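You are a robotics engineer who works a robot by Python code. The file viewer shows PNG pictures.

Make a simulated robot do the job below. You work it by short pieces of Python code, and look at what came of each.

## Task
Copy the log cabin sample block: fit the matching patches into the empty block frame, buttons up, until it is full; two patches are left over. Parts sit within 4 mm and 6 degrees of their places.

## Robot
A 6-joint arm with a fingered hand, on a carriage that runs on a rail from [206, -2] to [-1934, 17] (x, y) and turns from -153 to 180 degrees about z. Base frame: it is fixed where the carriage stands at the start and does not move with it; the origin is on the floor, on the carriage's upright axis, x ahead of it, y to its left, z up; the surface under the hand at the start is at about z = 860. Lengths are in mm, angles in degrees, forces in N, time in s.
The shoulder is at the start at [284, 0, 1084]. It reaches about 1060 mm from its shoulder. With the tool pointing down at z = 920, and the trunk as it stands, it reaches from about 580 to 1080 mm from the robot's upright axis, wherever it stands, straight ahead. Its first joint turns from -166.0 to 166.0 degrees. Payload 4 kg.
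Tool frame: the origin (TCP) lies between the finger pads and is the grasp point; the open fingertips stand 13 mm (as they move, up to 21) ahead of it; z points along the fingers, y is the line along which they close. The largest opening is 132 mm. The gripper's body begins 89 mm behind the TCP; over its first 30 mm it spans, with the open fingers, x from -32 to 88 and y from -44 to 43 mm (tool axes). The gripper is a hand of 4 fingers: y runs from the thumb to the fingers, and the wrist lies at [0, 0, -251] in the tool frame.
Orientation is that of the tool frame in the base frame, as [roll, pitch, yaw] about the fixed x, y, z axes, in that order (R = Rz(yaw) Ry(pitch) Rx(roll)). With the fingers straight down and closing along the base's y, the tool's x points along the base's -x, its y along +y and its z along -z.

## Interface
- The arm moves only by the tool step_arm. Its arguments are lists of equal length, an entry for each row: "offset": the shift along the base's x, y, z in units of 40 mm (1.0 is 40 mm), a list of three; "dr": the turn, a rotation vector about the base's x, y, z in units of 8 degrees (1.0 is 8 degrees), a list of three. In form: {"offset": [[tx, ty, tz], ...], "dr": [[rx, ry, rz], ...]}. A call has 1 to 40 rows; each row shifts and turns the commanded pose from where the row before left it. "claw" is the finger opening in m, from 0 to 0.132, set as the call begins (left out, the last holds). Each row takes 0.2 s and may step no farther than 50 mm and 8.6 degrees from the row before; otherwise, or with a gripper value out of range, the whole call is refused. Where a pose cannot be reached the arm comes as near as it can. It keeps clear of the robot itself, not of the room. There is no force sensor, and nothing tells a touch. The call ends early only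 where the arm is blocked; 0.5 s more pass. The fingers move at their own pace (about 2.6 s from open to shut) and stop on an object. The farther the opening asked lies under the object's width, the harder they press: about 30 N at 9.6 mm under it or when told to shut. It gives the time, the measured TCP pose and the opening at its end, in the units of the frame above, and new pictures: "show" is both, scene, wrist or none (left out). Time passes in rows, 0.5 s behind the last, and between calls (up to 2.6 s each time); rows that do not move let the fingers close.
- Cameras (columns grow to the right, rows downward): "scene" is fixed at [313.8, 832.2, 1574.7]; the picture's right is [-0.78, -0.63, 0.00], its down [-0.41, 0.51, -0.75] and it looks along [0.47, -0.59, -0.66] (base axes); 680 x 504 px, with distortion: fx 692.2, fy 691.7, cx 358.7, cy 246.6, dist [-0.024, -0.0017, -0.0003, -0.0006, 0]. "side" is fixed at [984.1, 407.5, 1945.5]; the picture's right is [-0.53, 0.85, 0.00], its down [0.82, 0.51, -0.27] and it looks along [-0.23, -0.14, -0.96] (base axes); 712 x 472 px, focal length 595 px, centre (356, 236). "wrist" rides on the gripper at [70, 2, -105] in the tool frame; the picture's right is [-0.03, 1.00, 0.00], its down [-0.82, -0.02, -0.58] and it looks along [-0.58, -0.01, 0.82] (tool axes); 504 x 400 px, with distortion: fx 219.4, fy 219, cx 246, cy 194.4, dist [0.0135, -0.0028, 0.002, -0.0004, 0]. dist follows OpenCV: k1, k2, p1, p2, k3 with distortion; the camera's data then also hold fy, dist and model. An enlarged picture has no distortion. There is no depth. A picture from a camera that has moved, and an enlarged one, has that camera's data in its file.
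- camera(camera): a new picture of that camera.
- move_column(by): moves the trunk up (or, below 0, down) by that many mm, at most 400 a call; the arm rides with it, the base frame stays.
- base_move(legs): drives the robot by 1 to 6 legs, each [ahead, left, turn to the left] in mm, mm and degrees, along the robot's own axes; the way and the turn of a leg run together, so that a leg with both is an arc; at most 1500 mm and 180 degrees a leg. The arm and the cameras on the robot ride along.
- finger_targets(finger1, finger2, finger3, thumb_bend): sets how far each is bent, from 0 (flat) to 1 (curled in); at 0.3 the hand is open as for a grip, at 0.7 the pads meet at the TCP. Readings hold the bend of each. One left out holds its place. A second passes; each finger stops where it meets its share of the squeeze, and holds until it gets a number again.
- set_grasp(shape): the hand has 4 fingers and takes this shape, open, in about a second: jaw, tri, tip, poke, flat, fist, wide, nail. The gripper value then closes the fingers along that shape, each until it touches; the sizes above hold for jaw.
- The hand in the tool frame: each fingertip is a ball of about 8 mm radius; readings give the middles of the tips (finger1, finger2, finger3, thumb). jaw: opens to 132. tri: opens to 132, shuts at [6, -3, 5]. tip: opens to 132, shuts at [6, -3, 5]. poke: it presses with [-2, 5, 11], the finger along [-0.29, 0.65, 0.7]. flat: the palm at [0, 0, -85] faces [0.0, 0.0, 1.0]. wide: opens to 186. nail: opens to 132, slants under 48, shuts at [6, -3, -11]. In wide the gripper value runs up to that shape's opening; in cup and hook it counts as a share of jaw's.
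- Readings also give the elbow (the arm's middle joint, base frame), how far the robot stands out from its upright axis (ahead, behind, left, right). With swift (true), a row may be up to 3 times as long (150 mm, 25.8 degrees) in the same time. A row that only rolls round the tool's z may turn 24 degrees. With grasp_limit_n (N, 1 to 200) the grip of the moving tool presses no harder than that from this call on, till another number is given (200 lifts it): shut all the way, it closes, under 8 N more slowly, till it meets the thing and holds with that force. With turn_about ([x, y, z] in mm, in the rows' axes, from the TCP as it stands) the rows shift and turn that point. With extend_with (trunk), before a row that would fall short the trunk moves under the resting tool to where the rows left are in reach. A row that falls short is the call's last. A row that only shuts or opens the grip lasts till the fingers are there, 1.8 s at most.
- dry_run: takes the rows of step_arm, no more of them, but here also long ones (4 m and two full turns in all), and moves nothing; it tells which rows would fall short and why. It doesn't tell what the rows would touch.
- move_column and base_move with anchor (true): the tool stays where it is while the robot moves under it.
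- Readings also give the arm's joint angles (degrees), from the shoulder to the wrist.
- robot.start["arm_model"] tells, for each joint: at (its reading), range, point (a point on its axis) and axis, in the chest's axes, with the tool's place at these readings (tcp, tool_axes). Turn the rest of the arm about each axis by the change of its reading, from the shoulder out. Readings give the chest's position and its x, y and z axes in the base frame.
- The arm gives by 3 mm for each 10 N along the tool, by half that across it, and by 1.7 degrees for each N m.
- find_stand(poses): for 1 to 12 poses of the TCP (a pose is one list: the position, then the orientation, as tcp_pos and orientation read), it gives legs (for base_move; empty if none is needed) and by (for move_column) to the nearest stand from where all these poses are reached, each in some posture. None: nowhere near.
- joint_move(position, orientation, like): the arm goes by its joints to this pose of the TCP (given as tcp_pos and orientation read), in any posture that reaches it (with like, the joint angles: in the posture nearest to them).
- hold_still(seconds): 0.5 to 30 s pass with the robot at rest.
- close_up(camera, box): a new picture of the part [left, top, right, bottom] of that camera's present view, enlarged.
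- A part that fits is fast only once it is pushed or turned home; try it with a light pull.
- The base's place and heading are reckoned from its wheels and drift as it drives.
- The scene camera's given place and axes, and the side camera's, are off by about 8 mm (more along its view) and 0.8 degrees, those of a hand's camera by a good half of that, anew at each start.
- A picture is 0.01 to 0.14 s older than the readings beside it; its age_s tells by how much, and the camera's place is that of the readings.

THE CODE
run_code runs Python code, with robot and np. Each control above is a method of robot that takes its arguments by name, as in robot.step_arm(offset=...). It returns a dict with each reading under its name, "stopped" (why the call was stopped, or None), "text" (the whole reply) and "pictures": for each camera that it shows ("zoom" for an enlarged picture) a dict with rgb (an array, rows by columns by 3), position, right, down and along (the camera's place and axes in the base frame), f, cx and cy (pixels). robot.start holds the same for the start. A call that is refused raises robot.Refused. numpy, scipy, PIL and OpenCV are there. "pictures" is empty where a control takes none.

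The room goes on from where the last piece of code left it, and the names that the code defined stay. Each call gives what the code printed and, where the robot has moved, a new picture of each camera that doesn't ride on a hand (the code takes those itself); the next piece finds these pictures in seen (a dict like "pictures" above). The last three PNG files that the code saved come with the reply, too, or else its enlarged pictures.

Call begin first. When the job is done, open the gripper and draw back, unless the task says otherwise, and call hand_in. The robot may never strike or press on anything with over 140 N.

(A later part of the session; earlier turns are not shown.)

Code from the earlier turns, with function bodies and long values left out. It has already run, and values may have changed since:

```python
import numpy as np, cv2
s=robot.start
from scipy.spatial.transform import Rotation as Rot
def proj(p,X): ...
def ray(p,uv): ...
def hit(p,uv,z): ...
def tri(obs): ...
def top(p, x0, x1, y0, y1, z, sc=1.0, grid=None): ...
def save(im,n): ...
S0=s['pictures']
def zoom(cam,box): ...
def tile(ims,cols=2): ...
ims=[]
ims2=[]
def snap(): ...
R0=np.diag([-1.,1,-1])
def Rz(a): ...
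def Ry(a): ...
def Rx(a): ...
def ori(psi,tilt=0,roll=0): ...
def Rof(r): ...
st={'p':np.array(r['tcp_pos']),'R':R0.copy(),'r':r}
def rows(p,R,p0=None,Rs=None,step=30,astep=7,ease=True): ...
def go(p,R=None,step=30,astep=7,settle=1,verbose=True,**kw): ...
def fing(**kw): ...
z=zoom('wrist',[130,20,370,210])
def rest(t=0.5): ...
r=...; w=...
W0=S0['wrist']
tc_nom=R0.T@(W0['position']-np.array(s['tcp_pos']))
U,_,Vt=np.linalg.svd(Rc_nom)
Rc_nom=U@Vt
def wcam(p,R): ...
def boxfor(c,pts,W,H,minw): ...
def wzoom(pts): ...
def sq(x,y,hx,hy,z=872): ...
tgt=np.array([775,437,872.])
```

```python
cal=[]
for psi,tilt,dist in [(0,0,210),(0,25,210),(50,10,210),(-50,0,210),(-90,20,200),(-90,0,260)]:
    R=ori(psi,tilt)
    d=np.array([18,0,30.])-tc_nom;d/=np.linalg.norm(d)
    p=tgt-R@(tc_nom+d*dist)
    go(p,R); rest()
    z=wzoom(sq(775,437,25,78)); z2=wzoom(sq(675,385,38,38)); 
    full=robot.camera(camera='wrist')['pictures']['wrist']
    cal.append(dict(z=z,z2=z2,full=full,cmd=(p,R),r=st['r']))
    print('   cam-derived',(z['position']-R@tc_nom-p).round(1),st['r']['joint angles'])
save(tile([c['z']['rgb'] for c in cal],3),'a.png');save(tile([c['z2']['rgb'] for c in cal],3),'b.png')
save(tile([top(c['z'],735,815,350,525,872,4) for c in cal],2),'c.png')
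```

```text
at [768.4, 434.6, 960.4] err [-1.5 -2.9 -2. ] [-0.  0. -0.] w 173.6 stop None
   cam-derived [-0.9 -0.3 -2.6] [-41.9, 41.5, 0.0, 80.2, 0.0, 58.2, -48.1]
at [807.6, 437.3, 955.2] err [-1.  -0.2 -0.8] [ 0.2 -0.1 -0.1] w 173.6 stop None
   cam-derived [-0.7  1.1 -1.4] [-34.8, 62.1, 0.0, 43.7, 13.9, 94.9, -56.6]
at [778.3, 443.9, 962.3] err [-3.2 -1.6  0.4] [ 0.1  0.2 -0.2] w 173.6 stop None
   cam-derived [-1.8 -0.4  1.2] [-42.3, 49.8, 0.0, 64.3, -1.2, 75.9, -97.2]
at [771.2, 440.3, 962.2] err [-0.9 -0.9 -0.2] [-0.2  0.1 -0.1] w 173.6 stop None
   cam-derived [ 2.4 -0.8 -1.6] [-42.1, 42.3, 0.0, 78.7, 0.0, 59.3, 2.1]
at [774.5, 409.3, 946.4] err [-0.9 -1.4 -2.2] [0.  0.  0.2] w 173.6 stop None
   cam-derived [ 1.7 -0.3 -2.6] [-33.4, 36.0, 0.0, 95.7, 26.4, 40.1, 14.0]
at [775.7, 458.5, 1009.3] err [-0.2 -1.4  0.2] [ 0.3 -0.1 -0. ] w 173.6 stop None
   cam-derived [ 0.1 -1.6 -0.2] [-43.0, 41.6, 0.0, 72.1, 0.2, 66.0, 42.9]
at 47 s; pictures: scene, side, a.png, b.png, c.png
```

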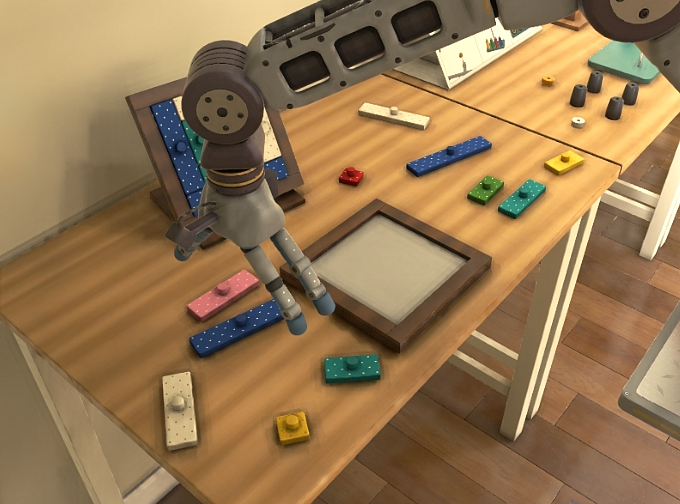

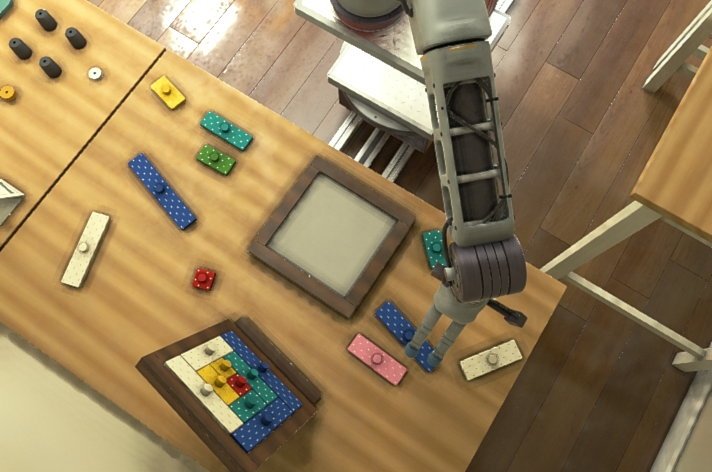

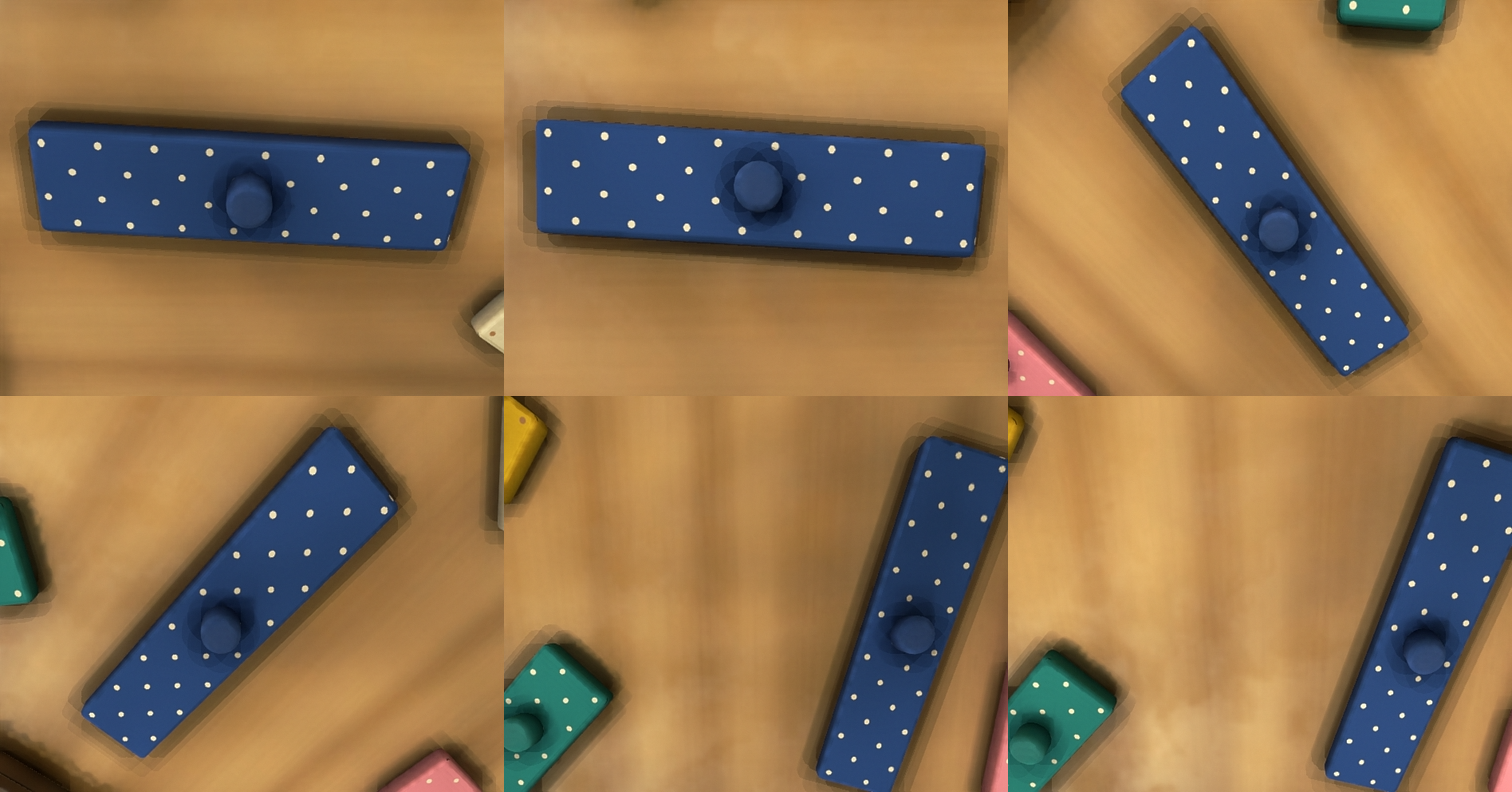

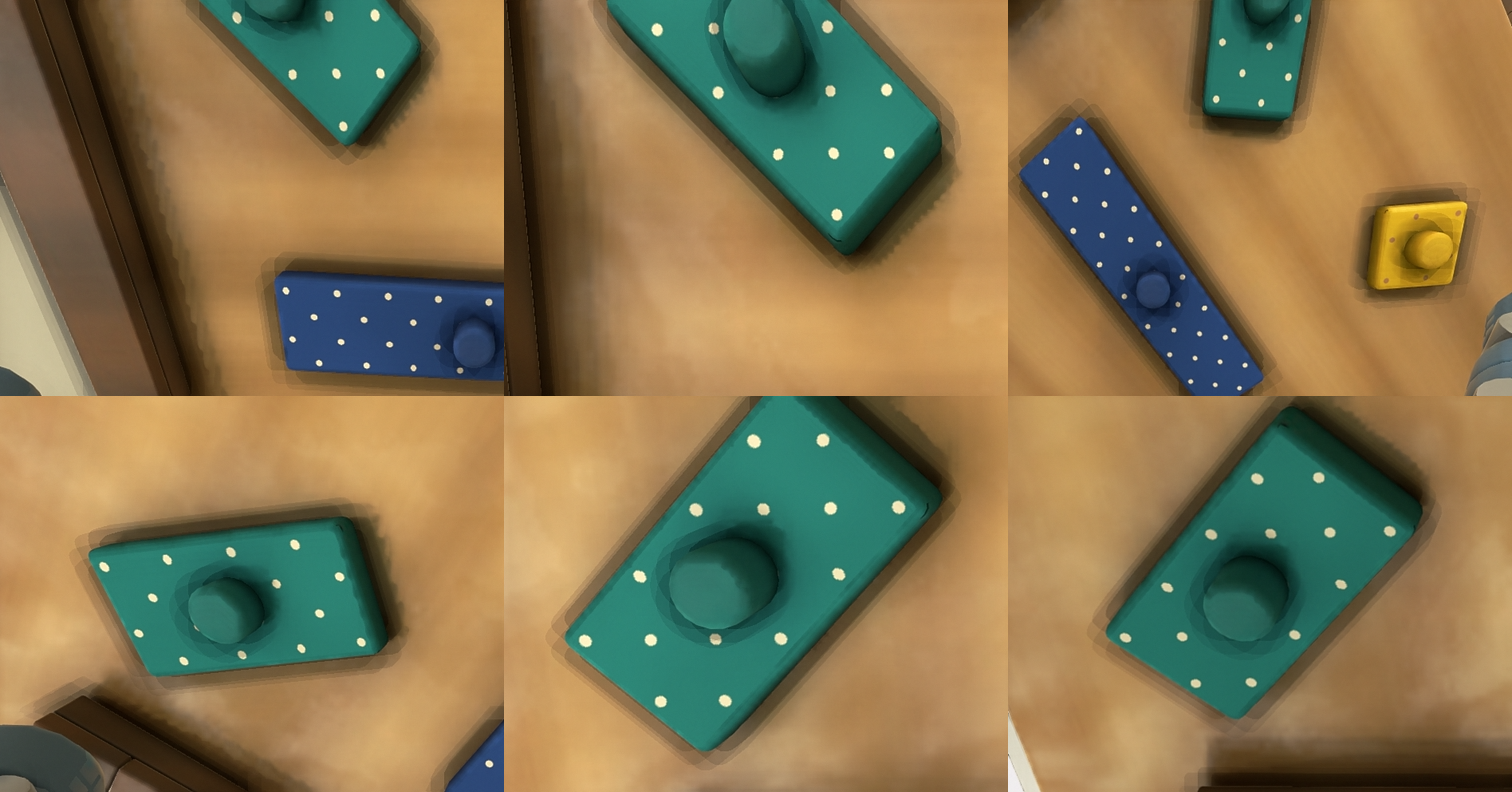

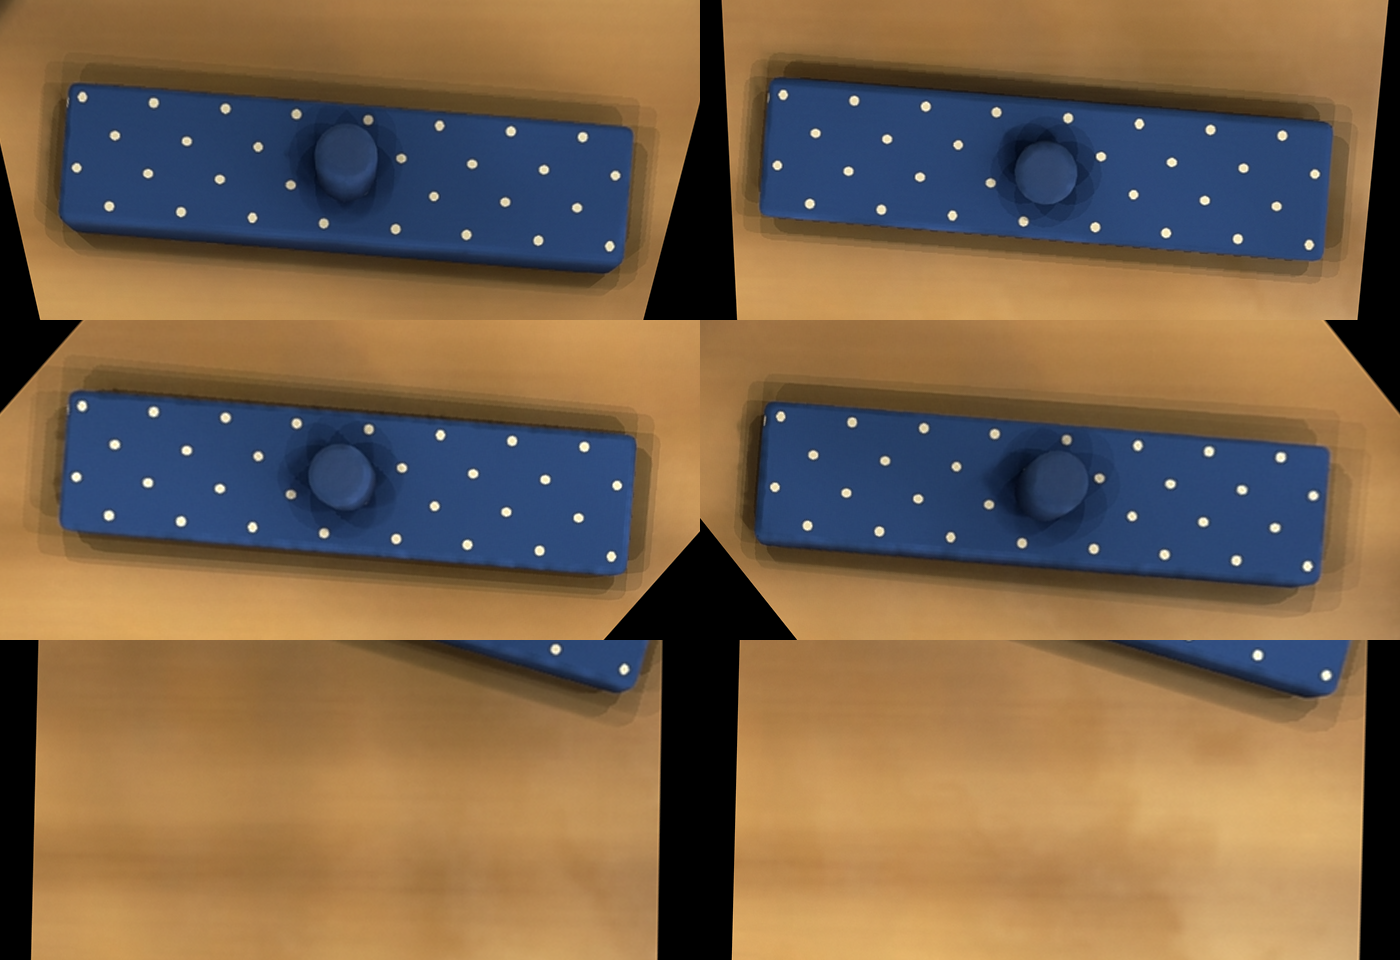

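```python
from scipy import ndimage as ndi
from scipy.optimize import least_squares
d=np.abs(seen['side']['rgb'].astype(int)-S0['side']['rgb'].astype(int)).max(2)
save(np.hstack([seen['side']['rgb'],np.repeat(np.clip(d*3,0,255).astype(np.uint8)[...,None],3,2)]),'a.png')
def dots(z,dark=False,thr=None,k=None,zz=872):
    im=z['rgb'].astype(np.float32)
    # px per mm near picture middle
    h,w=im.shape[:2]; X=hit(z,[w/2,h/2],zz); sc=z['f']/((X-z['position'])@z['along'])
    k=k or int(sc*5)|1
    g=cv2.GaussianBlur(im[...,1] if dark else im.min(2),(0,0),0.6)
    ker=cv2.getStructuringElement(cv2.MORPH_ELLIPSE,(k,k))
    th=cv2.morphologyEx(g,cv2.MORPH_BLACKHAT if dark else cv2.MORPH_TOPHAT,ker)
    thr=thr or (18 if dark else 55)
    lab,n=ndi.label(th>thr);out=[]
    for i,sl in enumerate(ndi.find_objects(lab)):
        m=lab[sl]==i+1;a=m.sum()/sc**2
        hh,ww=m.shape
        if not(1.6<a<9) or max(hh,ww)>1.9*min(hh,ww) or m.mean()<0.55: continue
        if sl[0].start==0 or sl[1].start==0 or sl[0].stop==h or sl[1].stop==w: continue
        wt=(th[sl]-thr*0.7)*m;cy,cx=ndi.center_of_mass(wt);out.append((cx+sl[1].start,cy+sl[0].start))
    return np.array(out).reshape(-1,2)
import matplotlib; matplotlib.use('Agg'); import matplotlib.pyplot as plt
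plt.figure(figsize=(12,12))
for i,c in enumerate(cal):
    for k in('z','z2'):
        c[k]['d']=dots(c[k]);X=hit(c[k],c[k]['d'],872);plt.plot(-X[:,1],X[:,0],'.+x1234'[i],color='C%d'%i,label=str(i))
plt.axis('equal');plt.legend();plt.tight_layout();plt.savefig('b.png');plt.close()
```

```text
Traceback (most recent call last):
  File "code8", line 23, in <module>
    import matplotlib; matplotlib.use('Agg'); import matplotlib.pyplot as plt
    ^^^^^^^^^^^^^^^^^
ModuleNotFoundError: No module named 'matplotlib'
at 47 s; pictures: a.png
```

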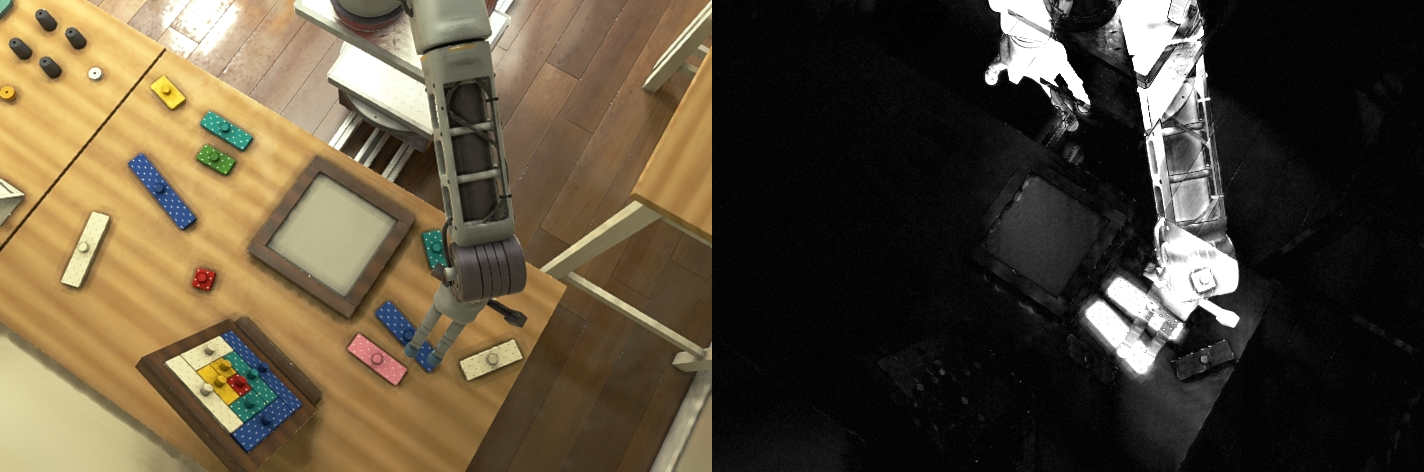

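```python
cols=[(255,0,0),(0,160,0),(0,0,255),(200,120,0),(200,0,200),(0,170,200),(0,0,0)]
im=np.full((1000,900,3),255,np.uint8)
for i,c in enumerate(cal):
    for k in('z','z2'):
        c[k]['d']=dots(c[k]);X=hit(c[k],c[k]['d'],872)
        for x in X: cv2.circle(im,(int((560-x[1])*4),int((880-x[0])*4)),3,cols[i],-1 if k=='z' else 1)
save(im,'b.png')
```

```text
at 47 s; pictures: b.png
```

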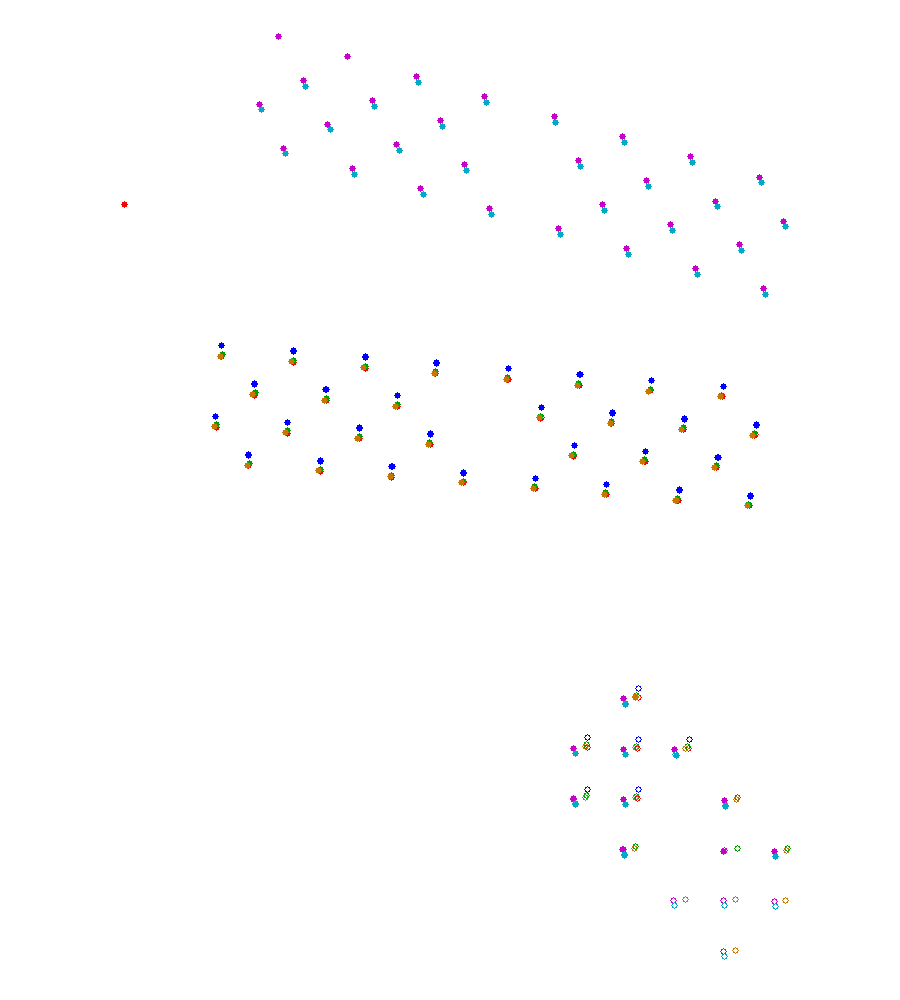

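```python
pts=[];obs=[]
for i,c in enumerate(cal):
    for k in('z','z2'):
        z=c[k];X=hit(z,z['d'],872)
        for uv,x in zip(z['d'],X):
            if x[1]>520: continue
            ep=(i>=4) and x[0]>735
            j=[n for n,(q,e) in enumerate(pts) if e==ep and np.linalg.norm(q-x)<5.5]
            if not j: pts.append((x,ep));j=[len(pts)-1]
            obs.append((i,j[0],(uv[0]-z['cx'])/z['f'],(uv[1]-z['cy'])/z['f'],z['f']))
obs=np.array(obs);P0=np.array([q for q,e in pts]);print(len(obs),len(P0))
def camM(z):
    M=np.stack([z['right'],z['down'],z['along']],1);U,_,Vt=np.linalg.svd(M);return U@Vt
def src(c,name):
    if name=='cmd': return c['cmd']
    if name=='tcp': return np.array(c['r']['tcp_pos']),Rof(c['r'])
    if name=='cam':
        R=camM(c['z'])@Rc_nom.T; return c['z']['position']-R@tc_nom,R
rv=lambda v:Rot.from_rotvec(np.radians(v)).as_matrix()
def ba(name,sp=1.0,sa=0.15):
    n=len(cal);I=obs[:,0].astype(int);J=obs[:,1].astype(int)
    def f(x):
        tc=tc_nom+x[:3];Rc=rv(x[3:6])@Rc_nom;zz=x[6];dv=x[7:7+6*n].reshape(n,6);P=np.c_[x[7+6*n:].reshape(-1,2),np.full(len(P0),zz)]
        C=[];M=[]
        for i,c in enumerate(cal):
            p,R=src(c,name);R=rv(dv[i,3:])@R;C.append(p+dv[i,:3]+R@tc);M.append(R@Rc)
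        C=np.array(C);M=np.array(M);q=np.einsum('nij,ni->nj',M[I],P[J]-C[I])
        e=(q[:,:2]/q[:,2:]-obs[:,2:4])*obs[:,4:5]
        return np.r_[e.ravel()/0.3,(dv/np.r_[[sp]*3,[sa]*3]).ravel(),x[:3]/4,x[3:6]/0.5]
    x0=np.r_[np.zeros(6),872,np.zeros(6*n),P0[:,:2].ravel()]
    o=least_squares(f,x0,loss='soft_l1',f_scale=3);x=o.x
    print(name,'rms px',(o.fun[:2*len(obs)].std()*0.3).round(2),'he',x[:7].round(2));print(x[7:7+6*n].reshape(n,6).round(2))
    return x
xs={k:ba(k) for k in('cmd','tcp','cam')}
P=xs['cmd'][7+36:].reshape(-1,2)
D=np.linalg.norm(P[:,None]-P[None],axis=2);print(np.median(D[(D>11)&(D<14)]),np.median(D[(D>17)&(D<19)]))
```

```text
305 74
cmd rms px 0.07 he [-1.2800e+00  3.5200e+00  2.0200e+00  1.0000e-02 -1.1000e-01 -2.8000e-01
  8.7455e+02]
[[ 0.35 -0.78 -1.44  0.02 -0.02  0.01]
 [ 0.13  0.51  0.53  0.09 -0.21 -0.  ]
 [-0.67  0.21  1.4   0.    0.14 -0.12]
 [ 0.4  -0.4  -0.26 -0.11  0.14 -0.01]
 [-0.13  0.28 -0.55 -0.08  0.05  0.18]
 [-0.09  0.16  0.31  0.22 -0.05 -0.05]]
tcp rms px 0.07 he [-6.9000e-01  2.6500e+00  5.1000e-01 -1.0000e-02 -9.0000e-02 -2.7000e-01
  8.7183e+02]
[[-0.23  0.92 -0.5   0.04 -0.02 -0.02]
 [-0.17 -0.38  0.77 -0.03 -0.1   0.05]
 [ 0.24  0.2   0.04 -0.04  0.06  0.09]
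 [ 0.15 -0.67 -1.13  0.05  0.05  0.05]
 [ 0.16 -0.27  0.56 -0.03 -0.07 -0.1 ]
 [-0.15  0.22  0.21 -0.01  0.09 -0.06]]
cam rms px 0.07 he [-5.0000e-01  1.8100e+00 -1.0000e-01  2.0000e-02 -1.1000e-01 -3.0000e-01
  8.7335e+02]
[[ 0.78 -0.16 -0.24  0.03 -0.01 -0.05]
 [-0.27 -0.18  0.56  0.04  0.01  0.08]
 [-0.12  0.34 -1.01  0.01 -0.    0.04]
 [-0.77  0.54 -0.11  0.01  0.03  0.  ]
 [-0.5  -0.49  0.59  0.01  0.   -0.02]
 [ 0.92 -0.04  0.17 -0.04  0.02 -0.03]]
12.391419943017524 17.55741603022614
at 47 s; pictures: none, as the robot has not moved
```

```python
# name: x,y,angle of long axis from +x (deg), cells
PT={'c3':(797,571,-36+180,3),'b4':(838,432,74,4),'y1':(675,503,45,1),'t2':(676,386,40,2),'pink':(905,399,88,3),
    'r1':(945,53,15,1),'c4':(1010,-165,17,4),'b5':(846,-120,71,5),'green':(742,-68,90,2),'t3':(680,-87,90,3),'y2':(673,-235,78,2)}
def rect(x,y,a,L,W,z=872):
    u=np.array([np.cos(np.radians(a)),np.sin(np.radians(a)),0]);v=np.array([-u[1],u[0],0])
    return np.array([np.array([x,y,z])+i*L/2*u+j*W/2*v for i,j in((-1,-1),(1,-1),(1,1),(-1,1))])
def pbox(n,m=10): x,y,a,k=PT[n]; return rect(x,y,a,36*k+2*m,36+2*m)
FC=[(660,296),(660,114),(842,294),(842,112)]
def visible(pts):
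    r=st['r'];c=wcam(r['tcp_pos'],Rof(r));uv=proj(c,pts)
    return ((pts-c['position'])@c['along']>50).all() and (uv[:,0]>0).all() and (uv[:,0]<504).all() and (uv[:,1]>0).all() and (uv[:,1]<340).all()
sv=[]
def survey(p,R):
    go(p,R);rest()
    v=dict(cmd=(np.array(p,float),R),r=st['r'],zs={})
    v['z']=v['full']=robot.camera(camera='wrist')['pictures']['wrist']
    for n in PT:
        if visible(pbox(n,0)): v['zs'][n]=wzoom(pbox(n))
    for i,(x,y) in enumerate(FC):
        if visible(sq(x,y,15,15,880)): v['zs']['F%d'%i]=wzoom(sq(x,y,42,42,880))
    sv.append(v);print(list(v['zs']))
fing(finger1=0,thumb_bend=0)
for p,R in [([760,450,1020],ori(0,15)),([720,330,1000],ori(0,10)),([740,200,1040],ori(0,10)),([720,60,1000],ori(0,10)),([760,-90,1020],ori(0,15)),([860,-130,980],ori(0,0)),([760,-60,980],ori(-80,10)),([760,-60,1000],ori(60,10)),([750,200,1000],ori(-90,10))]:
    survey(p,R)
save(tile([v['full']['rgb'] for v in sv],3),'a.png')
```

```text
at [758.4, 447.0, 1019.9] err [-1.6 -3.  -0.1] [ 0.2  0.2 -0.2] w 187.6 stop None
['c3', 'b4', 'y1', 't2', 'pink', 'F0', 'F2']
at [720.9, 326.7, 994.4] err [ 0.9 -3.3 -5.6] [ 0.1 -0.1 -0. ] w 187.6 stop None
['c3', 'b4', 'y1', 't2', 'pink', 'r1', 'F0', 'F2', 'F3']
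at [742.1, 198.0, 1037.0] err [ 2.1 -2.  -3. ] [ 0.1 -0.1 -0. ] w 187.6 stop None
['b4', 't2', 'pink', 'r1', 'c4', 'F0', 'F1', 'F2', 'F3']
at [721.6, 58.0, 997.1] err [ 1.6 -2.  -2.9] [ 0.1 -0.1 -0. ] w 187.6 stop None
['r1', 'b5', 'green', 't3', 'F1', 'F2', 'F3']
at [759.4, -91.1, 1016.4] err [-0.6 -1.1 -3.6] [-0.  -0.1 -0.1] w 187.6 stop None
['r1', 'b5', 'green', 't3', 'y2', 'F1', 'F3']
at [862.7, -131.7, 977.5] err [ 2.7 -1.7 -2.5] [ 0.2  0.1 -0. ] w 187.6 stop None
['r1', 'c4', 'b5']
at [760.3, -62.6, 977.3] err [ 0.3 -2.6 -2.7] [-0.1 -0.  -0. ] w 187.6 stop None
['c4', 'b5', 'green', 't3', 'y2']
at [760.9, -62.3, 998.5] err [ 0.9 -2.3 -1.5] [-0.   0.1 -0.1] w 187.6 stop None
['r1', 'b5', 'green', 't3', 'F0', 'F1', 'F3']
at [749.5, 196.7, 999.0] err [-0.5 -3.3 -1. ] [-0.1  0.  -0. ] w 187.6 stop None
['r1', 'green', 't3', 'F0', 'F1', 'F2', 'F3']
at 79 s; pictures: scene, side, a.png
```

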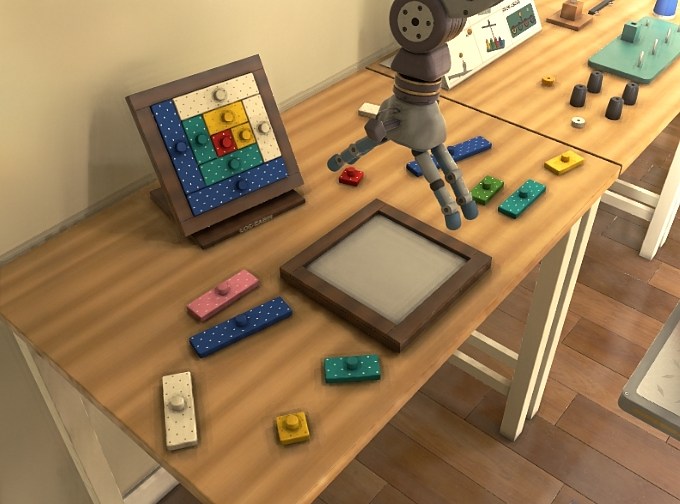

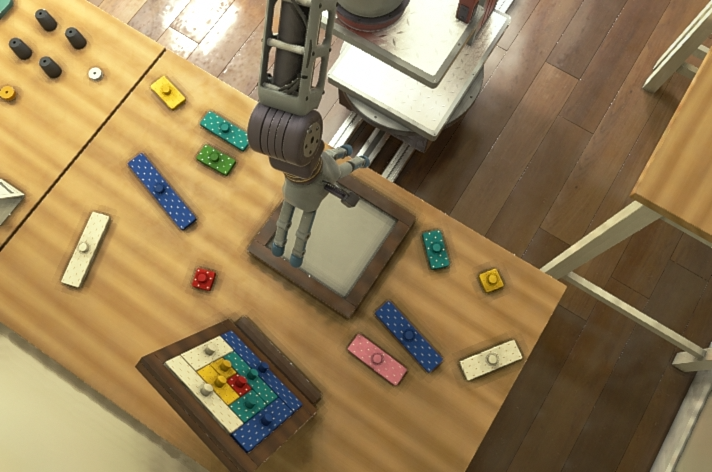

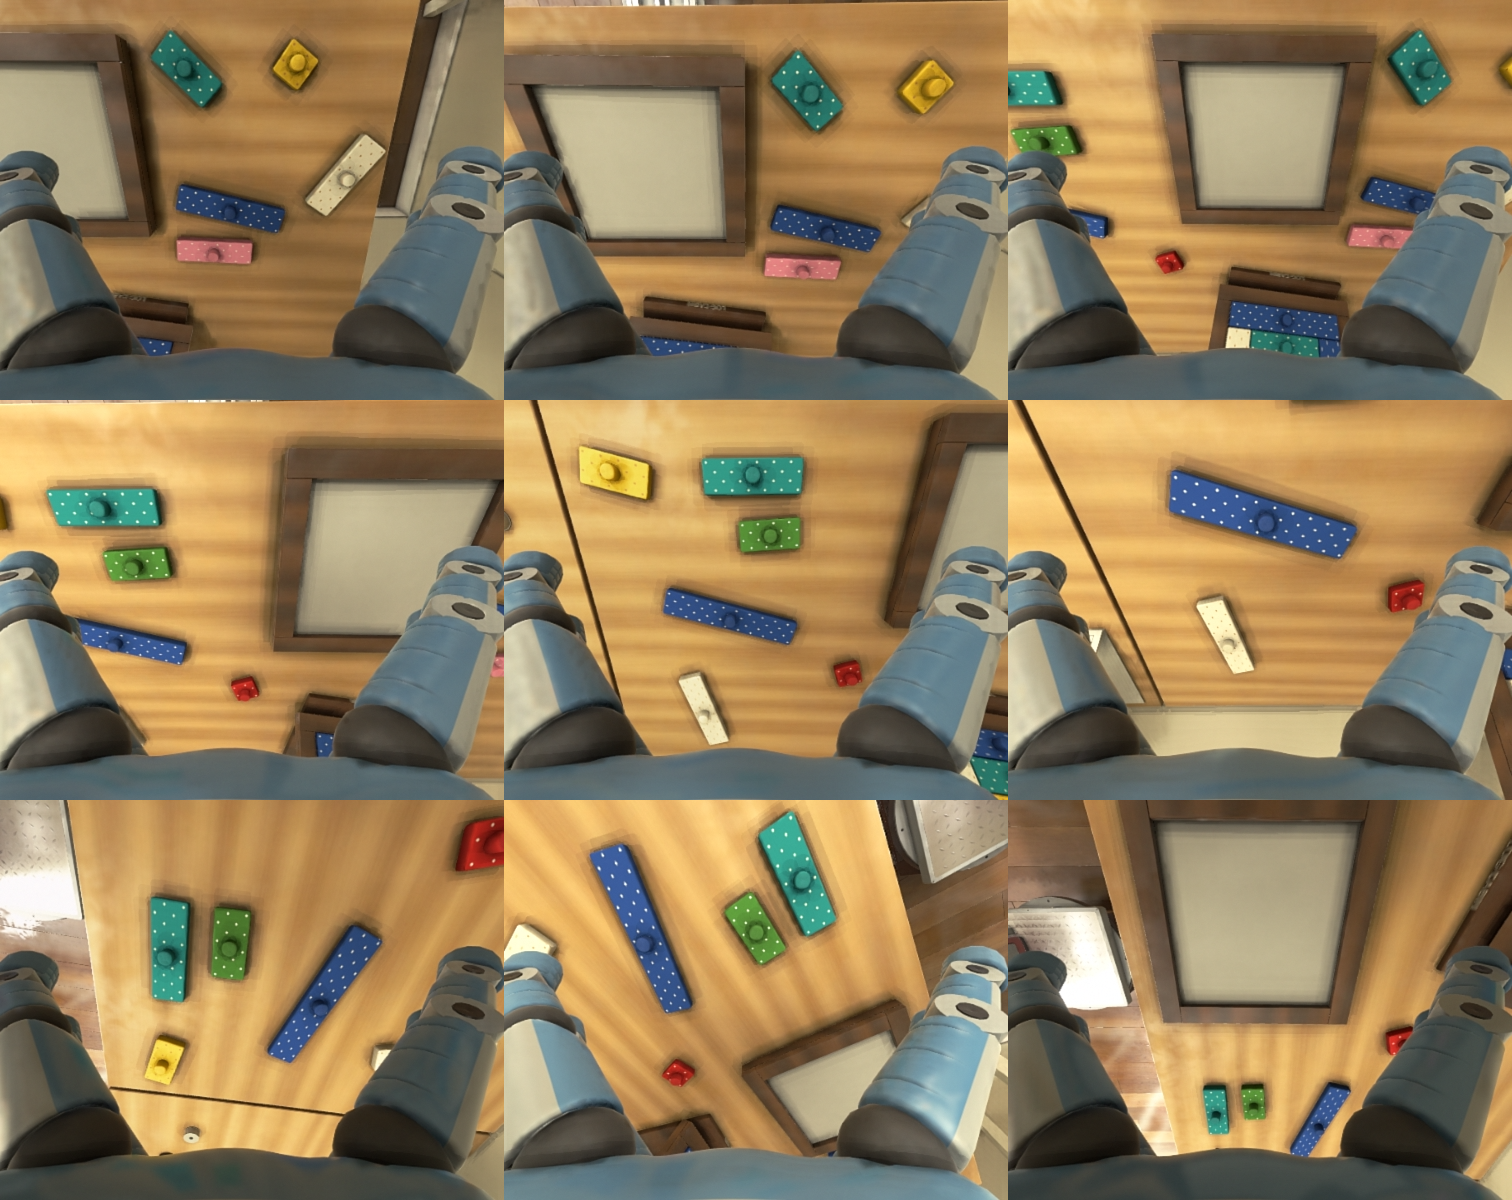

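```python
from scipy.sparse import lil_matrix
for c in cal: c['zs']={'a':c['z'],'b':c['z2']}
views=cal+sv
HE=dict(t=tc_nom+np.array([-0.6,2.2,0.2]),R=rv([0,-0.1,-0.28])@Rc_nom)
def toolpose(r,z):
    Rb=camM(z)@Rc_nom.T; pb=z['position']-Rb@tc_nom
    R=Rot.from_matrix([Rb,Rof(r)]).mean().as_matrix()
    return (pb+np.array(r['tcp_pos']))/2,R
def fixcam(z,p,R):
    c=dict(z);M=R@HE['R'];c.update(position=p+R@HE['t'],right=M[:,0],down=M[:,1],along=M[:,2]);return c
def inpatch(n,X,m=5):
    x,y,a,k=PT[n];d=(X[:,:2]-[x,y])@Rz(a)[:2,:2];return (abs(d[:,0])<18*k+m)&(abs(d[:,1])<18+m)
pts=[];obs=[]
for i,c in enumerate(views):
    c['pose']=toolpose(c['r'],c['z'])
    for k,z in c['zs'].items():
        if k[0]=='F' or k in('c3','c4','y1','y2'): continue
        z['d']=dots(z)
        if not len(z['d']): continue
        X=hit(fixcam(z,*c['pose']),z['d'],872.5)
        ok=inpatch(k,X,8) if k in PT else X[:,1]<520
        for uv,x in zip(z['d'][ok],X[ok]):
            ep=(i<4) and x[0]>735
            j=[n for n,(q,e) in enumerate(pts) if e==ep and np.linalg.norm(q-x)<5.5]
            if not j: pts.append((x,ep));j=[len(pts)-1]
            obs.append((i,j[0],(uv[0]-z['cx'])/z['f'],(uv[1]-z['cy'])/z['f'],z['f']))
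obs=np.array(obs);P0=np.array([q for q,e in pts]);print(len(obs),len(P0))
def ba2(obs,sp=0.7,sa=0.1):
    n=len(views);I=obs[:,0].astype(int);J=obs[:,1].astype(int);m=len(obs)
    def f(x):
        tc=tc_nom+x[:3];Rc=rv(x[3:6])@Rc_nom;zz=x[6];dv=x[7:7+6*n].reshape(n,6);P=np.c_[x[7+6*n:].reshape(-1,2),np.full(len(P0),zz)]
        R=rv(dv[:,3:])@np.array([c['pose'][1] for c in views]);C=np.array([c['pose'][0] for c in views])+dv[:,:3]+R@tc;M=R@Rc
        q=np.einsum('nij,ni->nj',M[I],P[J]-C[I])
        e=(q[:,:2]/q[:,2:]-obs[:,2:4])*obs[:,4:5]
        return np.r_[e.ravel()/0.2,(dv/np.r_[[sp]*3,[sa]*3]).ravel(),x[:3]/4,x[3:6]/0.5]
    x=np.r_[np.zeros(6),872,np.zeros(6*n),P0[:,:2].ravel()]
    from scipy.optimize._numdiff import approx_derivative,group_columns
    S=lil_matrix((2*m+6*n+6,len(x)),dtype=int)
    for k in range(m):
        S[2*k:2*k+2,:7]=1;S[2*k:2*k+2,7+6*I[k]:13+6*I[k]]=1;S[2*k:2*k+2,7+6*n+2*J[k]:9+6*n+2*J[k]]=1
    for k in range(6*n):S[2*m+k,7+k]=1
    for k in range(6):S[2*m+6*n+k,k]=1
    S=S.tocsr();G=group_columns(S)
    for it in range(14):
        e=f(x);Jm=approx_derivative(f,x,method='2-point',abs_step=1e-4,sparsity=(S,G)).toarray()
        w=np.ones(len(e))
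        if it>1: w[:2*m]=np.repeat(1/(1+(e[:2*m].reshape(-1,2)**2).sum(1)/(9 if it>5 else 100)),2)
        H=Jm.T@(Jm*w[:,None])+1e-6*np.eye(len(x));x=x-np.linalg.solve(H,Jm.T@(w*e))
    e=f(x)[:2*m].reshape(-1,2)*0.2
    print('med px',np.median(np.linalg.norm(e,axis=1)).round(2),'out',(np.linalg.norm(e,axis=1)>1).sum(),'he',x[:7].round(2),'sd',np.sqrt(np.diag(np.linalg.inv(H)))[:7].round(2))
    return x
np.set_printoptions(suppress=True,linewidth=160)
x=ba2(obs);n=len(views);dv=x[7:7+6*n].reshape(n,6)
for c,d in zip(views,dv):
    p=c['pose'][0]+d[:3];R=rv(d[3:])@c['pose'][1];c['best']=(p,R)
    print(d.round(2),'vs cmd',(p-c['cmd'][0]).round(1),np.degrees(Rot.from_matrix(R@c['cmd'][1].T).as_rotvec()).round(2),'vs tcp',(p-c['r']['tcp_pos']).round(1),'vs cam',(p-src(c,'cam')[0]).round(1))
P=x[7+6*n:].reshape(-1,2)
D=np.linalg.norm(P[:,None]-P[None],axis=2);print(np.median(D[(D>11)&(D<14)]),np.median(D[(D>17)&(D<19)]),np.median(D[(D>34.5)&(D<37)]))
```

```text
803 154
med px 0.06 out 2 he [ -0.09   2.37  -1.22  -0.01  -0.11  -0.43 873.31] sd [0.37 0.28 1.39 0.03 0.03 0.06 1.4 ]
[ 0.59  0.12 -0.33  0.03 -0.02 -0.04] vs cmd [-0.7 -1.4 -2.6] [ 0.04 -0.03 -0.01] vs tcp [ 1.   1.4 -0.6] vs cam [ 0.2 -1.2 -0. ]
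[-0.17 -0.49  0.71 -0.02 -0.03  0.07] vs cmd [-0.8 -0.1 -0.5] [ 0.09 -0.2  -0.02] vs tcp [0.3 0.2 0.6] vs cam [-0.7 -1.2  0.8]
[ 0.5   0.19 -0.46 -0.02  0.01  0.06] vs cmd [-2.3 -0.9  0.3] [ 0.05  0.21 -0.14] vs tcp [ 1.   0.8 -0.1] vs cam [-0.1 -0.5 -0.8]
[-0.3  -0.34 -0.55  0.04  0.06  0.02] vs cmd [ 0.3 -1.2 -1.4] [-0.13  0.16 -0.04] vs tcp [ 1.3 -0.6 -1.2] vs cam [-1.9 -0.1  0.1]
[-0.25 -0.25  0.59  0.03  0.04 -0.06] vs cmd [ 0.2 -1.2 -1.8] [-0.02  0.15  0.18] vs tcp [1.1 0.3 0.5] vs cam [-1.6 -0.7  0.7]
[ 0.19  0.04  0.5   0.02  0.08 -0.05] vs cmd [ 0.1 -1.1  0.2] [ 0.33 -0.02 -0.06] vs tcp [0.6 0.2 0.3] vs cam [-0.2 -0.1  0.7]
[-0.54  0.84 -0.78 -0.01 -0.02 -0.  ] vs cmd [-0.8 -1.  -1.5] [ 0.23  0.18 -0.28] vs tcp [ 0.9  2.  -1.4] vs cam [-2.  -0.3 -0.1]
[-0.62  0.32  0.9   0.03  0.03 -0.01] vs cmd [ 1.  -1.7 -4.1] [ 0.13 -0.08 -0.04] vs tcp [0.1 1.4 1.3] vs cam [-1.4 -0.8  0.5]
[ 0.03 -0.11 -0.57 -0.01 -0.04 -0.  ] vs cmd [ 1.8 -1.4 -3. ] [ 0.11 -0.1  -0.05] vs tcp [-0.3  0.4 -0.1] vs cam [ 0.3 -0.7 -1.1]
[ 0.3  -0.65  0.55 -0.03 -0.03  0.02] vs cmd [ 1.3 -2.  -2.1] [ 0.07 -0.1  -0.04] vs tcp [-0.2 -0.2  0.8] vs cam [ 0.8 -1.1  0.4]
[ 0.99 -0.11  0.15  0.07 -0.    0.01] vs cmd [ 2.  -0.8 -3.4] [-0.04 -0.1  -0.07] vs tcp [2.5 0.4 0.1] vs cam [-0.5 -0.6  0.2]
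[-0.79 -0.31  0.01  0.04  0.06  0.02] vs cmd [ 1.8 -0.7 -2.2] [ 0.19  0.04 -0.04] vs tcp [-0.7  0.8  0.2] vs cam [-0.9 -1.4 -0.2]
[-0.05  0.35  0.27  0.06 -0.06  0.02] vs cmd [ 1.3 -2.6 -2.5] [-0.04 -0.08  0.03] vs tcp [1.  0.  0.2] vs cam [-1.1  0.7  0.3]
[-0.49  0.4  -0.46  0.18 -0.08 -0.01] vs cmd [-0.1 -1.6 -2. ] [ 0.18  0.07 -0.13] vs tcp [-1.1  0.7 -0.6] vs cam [ 0.1  0.1 -0.3]
[ 0.59 -0.01 -0.54  0.06  0.04 -0.05] vs cmd [ 0.8 -3.8 -1.9] [-0.08  0.06 -0.01] vs tcp [ 1.2 -0.4 -0.9] vs cam [-0.   0.4 -0.2]
12.61184619813045 17.873617095075744 35.85747673884801
at 79 s; pictures: none, as the robot has not moved
```

```python
HE=dict(t=tc_nom+x[:3],R=rv(x[3:6])@Rc_nom); ZP=x[6]
P3=np.c_[P,np.full(len(P),ZP)]
def latfit(Q,a0):
    best=None
    for da in np.arange(-6,6,0.25):
        q=(Q[:,:2]-Q[0,:2])@Rz(a0+da)[:2,:2];ij=np.round(q/9);e=np.abs(q-ij*9).mean()
        if best is None or e<best[0]:best=(e,ij)
    A=np.c_[best[1],np.ones(len(Q))];M=np.linalg.lstsq(A,Q[:,:2],rcond=None)[0]
    return np.linalg.norm(M[0])*2,np.linalg.norm(M[1])*2,np.degrees(np.arctan2(M[0,1],M[0,0])),(A@M-Q[:,:2]).std()
for n_ in('b4','t2','pink','r1','b5','green','t3'):
    m=inpatch(n_,P3,8)&~np.array([e for q,e in pts]);print(n_,m.sum(),np.round(latfit(P3[m],PT[n_][2]),3))
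def cz(i,k): return fixcam(views[i]['zs'][k],*views[i]['best'])
ims=[]
for k,(fx,fy) in enumerate(FC):
    row=[top(cz(i,'F%d'%k),fx-35,fx+35,fy-35,fy+35,882,5,10) for i in range(6,15) if 'F%d'%k in views[i]['zs']]
    print(k,[i for i in range(6,15) if 'F%d'%k in views[i]['zs']])
    row=(row+[np.zeros_like(row[0])]*5)[:5] if len(row)<=5 else row[:4]+row[-1:]
    ims+=row
save(tile(ims,5),'a.png')
```

```text
b4 30 [17.934 17.773 74.059  0.041]
t2 14 [17.904 17.785 44.891  0.03 ]
Traceback (most recent call last):
  File "code13", line 12, in <module>
    m=inpatch(n_,P3,8)&~np.array([e for q,e in pts]);print(n_,m.sum(),np.round(latfit(P3[m],PT[n_][2]),3))
                                                                               ~~~~~~^^^^^^^^^^^^^^^^^
  File "code13", line 7, in latfit
    q=(Q[:,:2]-Q[0,:2])@Rz(a0+da)[:2,:2];ij=np.round(q/9);e=np.abs(q-ij*9).mean()
               ~^^^^^^
IndexError: index 0 is out of bounds for axis 0 with size 0
at 79 s; pictures: none, as the robot has not moved
```

```python
for n_ in('r1','b5','green','t3'):
    m=inpatch(n_,P3,8)&~np.array([e for q,e in pts]);print(n_,m.sum(),np.round(latfit(P3[m],PT[n_][2]),3))
def cz(i,k): return fixcam(views[i]['zs'][k],*views[i]['best'])
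ims=[]
for k,(fx,fy) in enumerate(FC):
    row=[top(cz(i,'F%d'%k),fx-35,fx+35,fy-35,fy+35,882,5,10) for i in range(6,15) if 'F%d'%k in views[i]['zs']]
    print(k,[i for i in range(6,15) if 'F%d'%k in views[i]['zs']])
    row=(row+[np.zeros_like(row[0])]*5)[:5] if len(row)<=5 else row[:4]+row[-1:]
    ims+=row
save((255*(tile(ims,5)/255)**0.6).astype(np.uint8),'a.png')
```

```text
r1 6 [17.785 17.793 17.65   0.024]
b5 38 [17.94  17.768 72.847  0.039]
green 14 [17.891 17.768 92.546  0.028]
t3 22 [17.905 17.771 89.456  0.02 ]
0 [6, 7, 8, 13, 14]
1 [8, 9, 10, 13, 14]
2 [6, 7, 8, 9, 14]
3 [7, 8, 9, 10, 13, 14]
at 79 s; pictures: a.png
```

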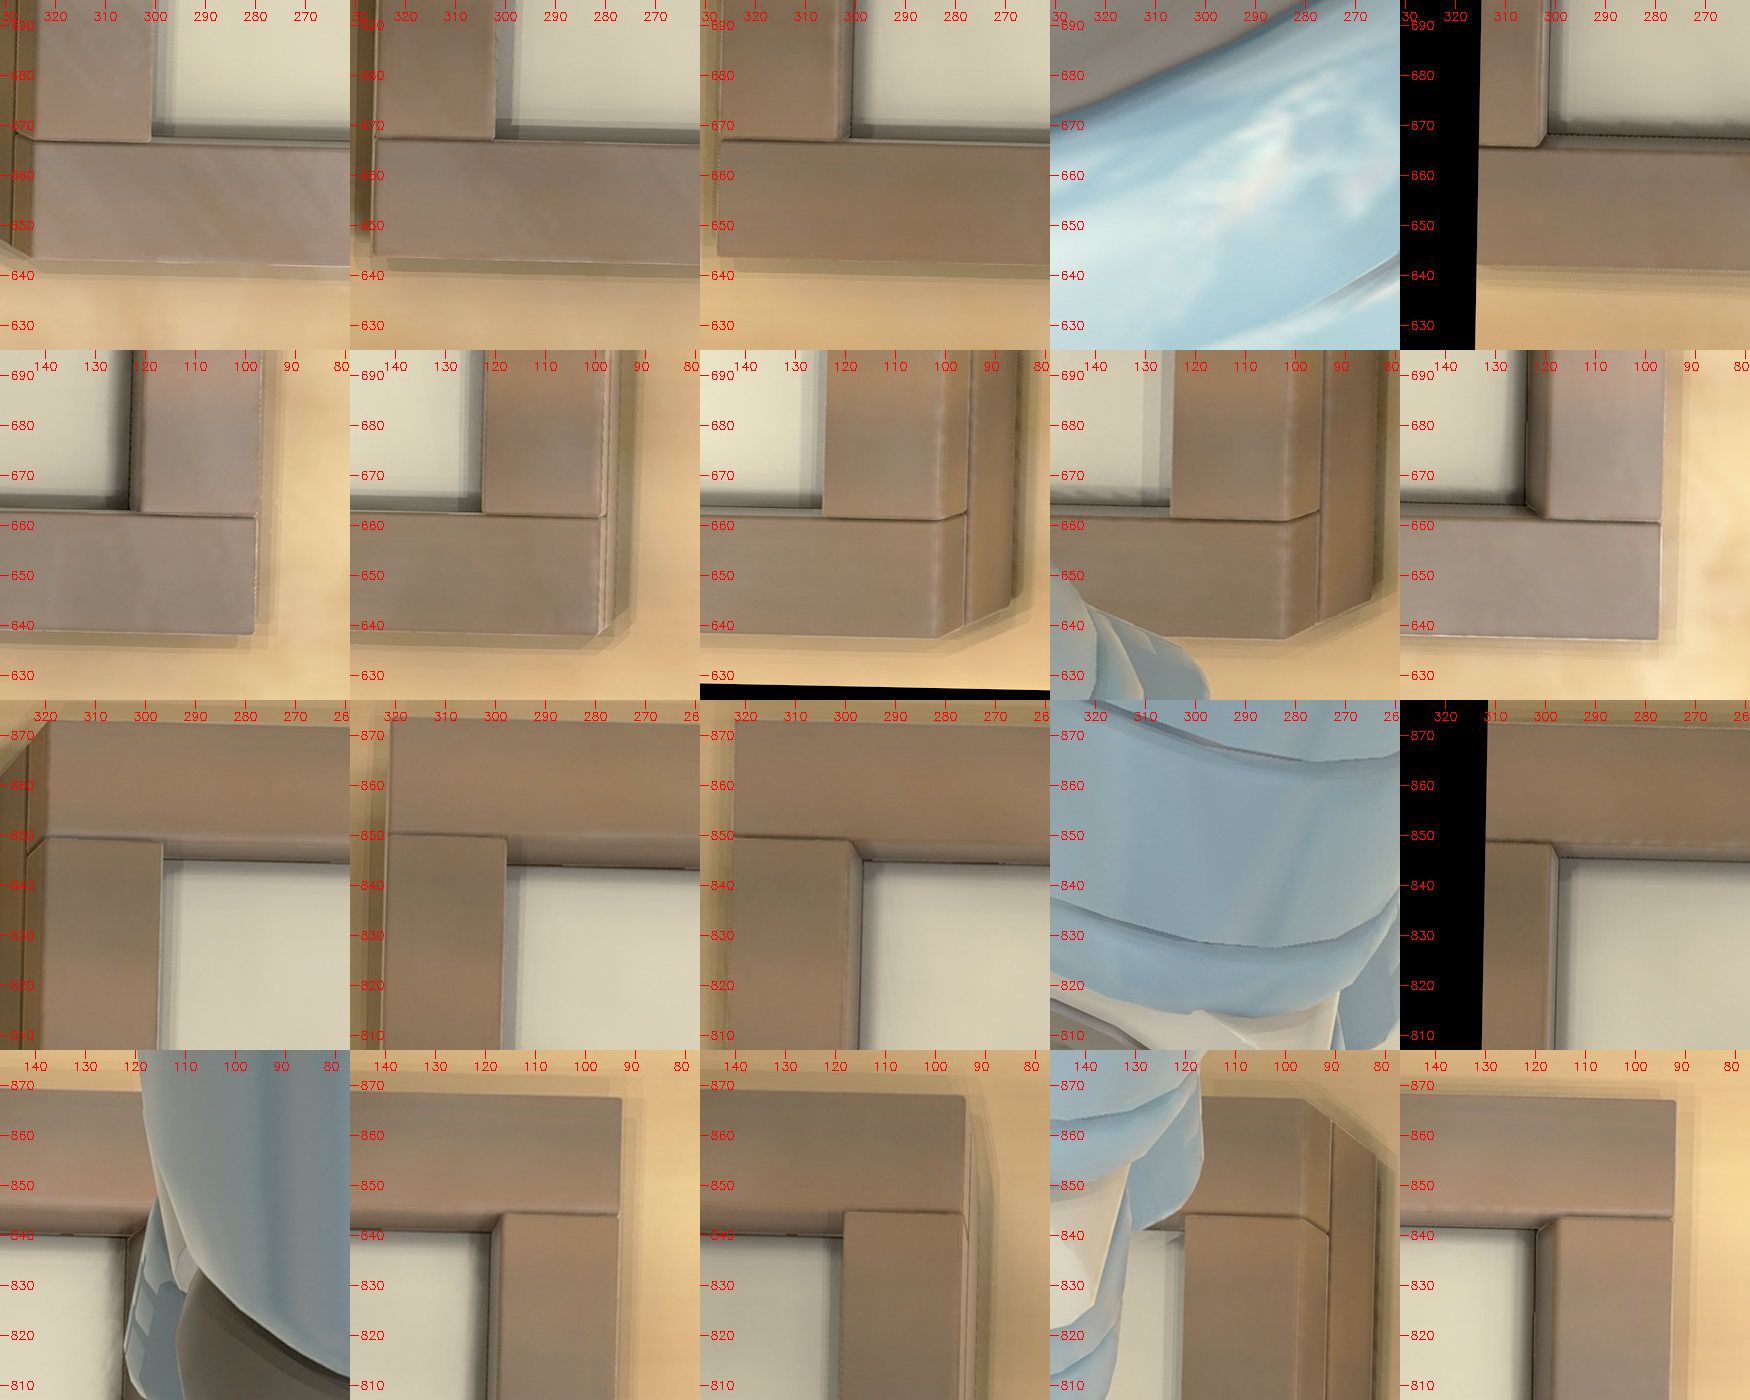

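```python
def trit(k,lst):
    fx,fy=FC[k];o=[]
    for i,u,v in lst:
        c=cz(i,'F%d'%k);X=np.array([fx+35-(v%350)/5,fy+35-(u%350)/5,882]);o.append((c,proj(c,X)))
    X,e=tri(o);return X.round(2),[float(np.abs(a).max()) for a in e]
print('F1 seam top outer',trit(1,[(10,940,520),(13,1290,520),(9,600,516),(8,254,516),(14,1659,521)]))
print('F1 top corner',trit(1,[(8,253,635),(9,598,636),(10,938,638),(13,1287,638),(14,1657,640)]))
print('F1 inner top',trit(1,[(8,143,513),(9,483,513),(10,824,516),(13,1171,516),(14,1547,518)]))
print('F0 inner top',trit(0,[(6,151,141),(7,495,140),(8,838,141),(14,1540,147)]))
print('F2 inner top',trit(2,[(6,162,842),(7,506,839),(8,848,841),(14,1552,846)]))
print('F3 inner top',trit(3,[(8,503,1213),(9,845,1211),(10,1185,1215),(14,1556,1217)]))
print('F3 inner floor',trit(3,[(7,127,1238),(8,492,1233),(14,1536,1229)]))
print('F3 outer seam floor',trit(3,[(10,1329,1234),(9,968,1232)]))
print('F2 inner floor',trit(2,[(8,862,860),(14,1559,857)]))
print('F0 inner floor',trit(0,[(8,851,138),(14,1548,134)]))
print('F1 inner floor',trit(1,[(8,130,510),(14,1526,506)]))
for i in range(6,15): print(i,cz(i,list(views[i]['zs'])[0])['position'].round(0))
ims=[top(cz(i,k),PT[k][0]-40,PT[k][0]+40,PT[k][1]-60,PT[k][1]+60,ZP,6,10) for k,i in[('t3',9),('t3',10),('t3',12),('t3',14)]]
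save(tile(ims,2),'a.png')
```

```text
F1 seam top outer (array([661.84,  98.88, 884.52]), [1.3, 0.4, 1.2, 1.3, 0.3])
F1 top corner (array([638.35,  99.26, 884.63]), [0.8, 1.2, 0.9, 0.5, 0.2])
F1 inner top (array([662.69, 121.45, 885.39]), [0.3, 0.8, 0.4, 0.5, 0.3])
F0 inner top (array([667.05, 302.35, 884.85]), [1.5, 0.1, 0.1, 1.4])
F2 inner top (array([847.03, 298.22, 884.78]), [0.7, 0.1, 0.7, 1.5])
F3 inner top (array([842.53, 117.4 , 885.08]), [0.5, 0.7, 0.5, 0.5])
F3 inner floor (array([843.06, 117.09, 877.03]), [0.1, 0.2, 0.1])
F3 outer seam floor (array([842.03,  93.56, 879.19]), [2.2, 2.3])
F2 inner floor (array([847.16, 298.  , 878.1 ]), [0.2, 0.2])
F0 inner floor (array([667.08, 302.05, 878.81]), [0.4, 0.4])
F1 inner floor (array([662.65, 122.16, 878.96]), [0.1, 0.2])
6 [ 720.  452. 1140.]
7 [ 671.  332. 1113.]
8 [ 691.  202. 1154.]
9 [ 671.   61. 1115.]
10 [ 722.  -87. 1138.]
11 [ 792. -128. 1085.]
12 [ 756.  -13. 1095.]
13 [ 732. -104. 1115.]
14 [ 754.  247. 1116.]
at 79 s; pictures: a.png
```

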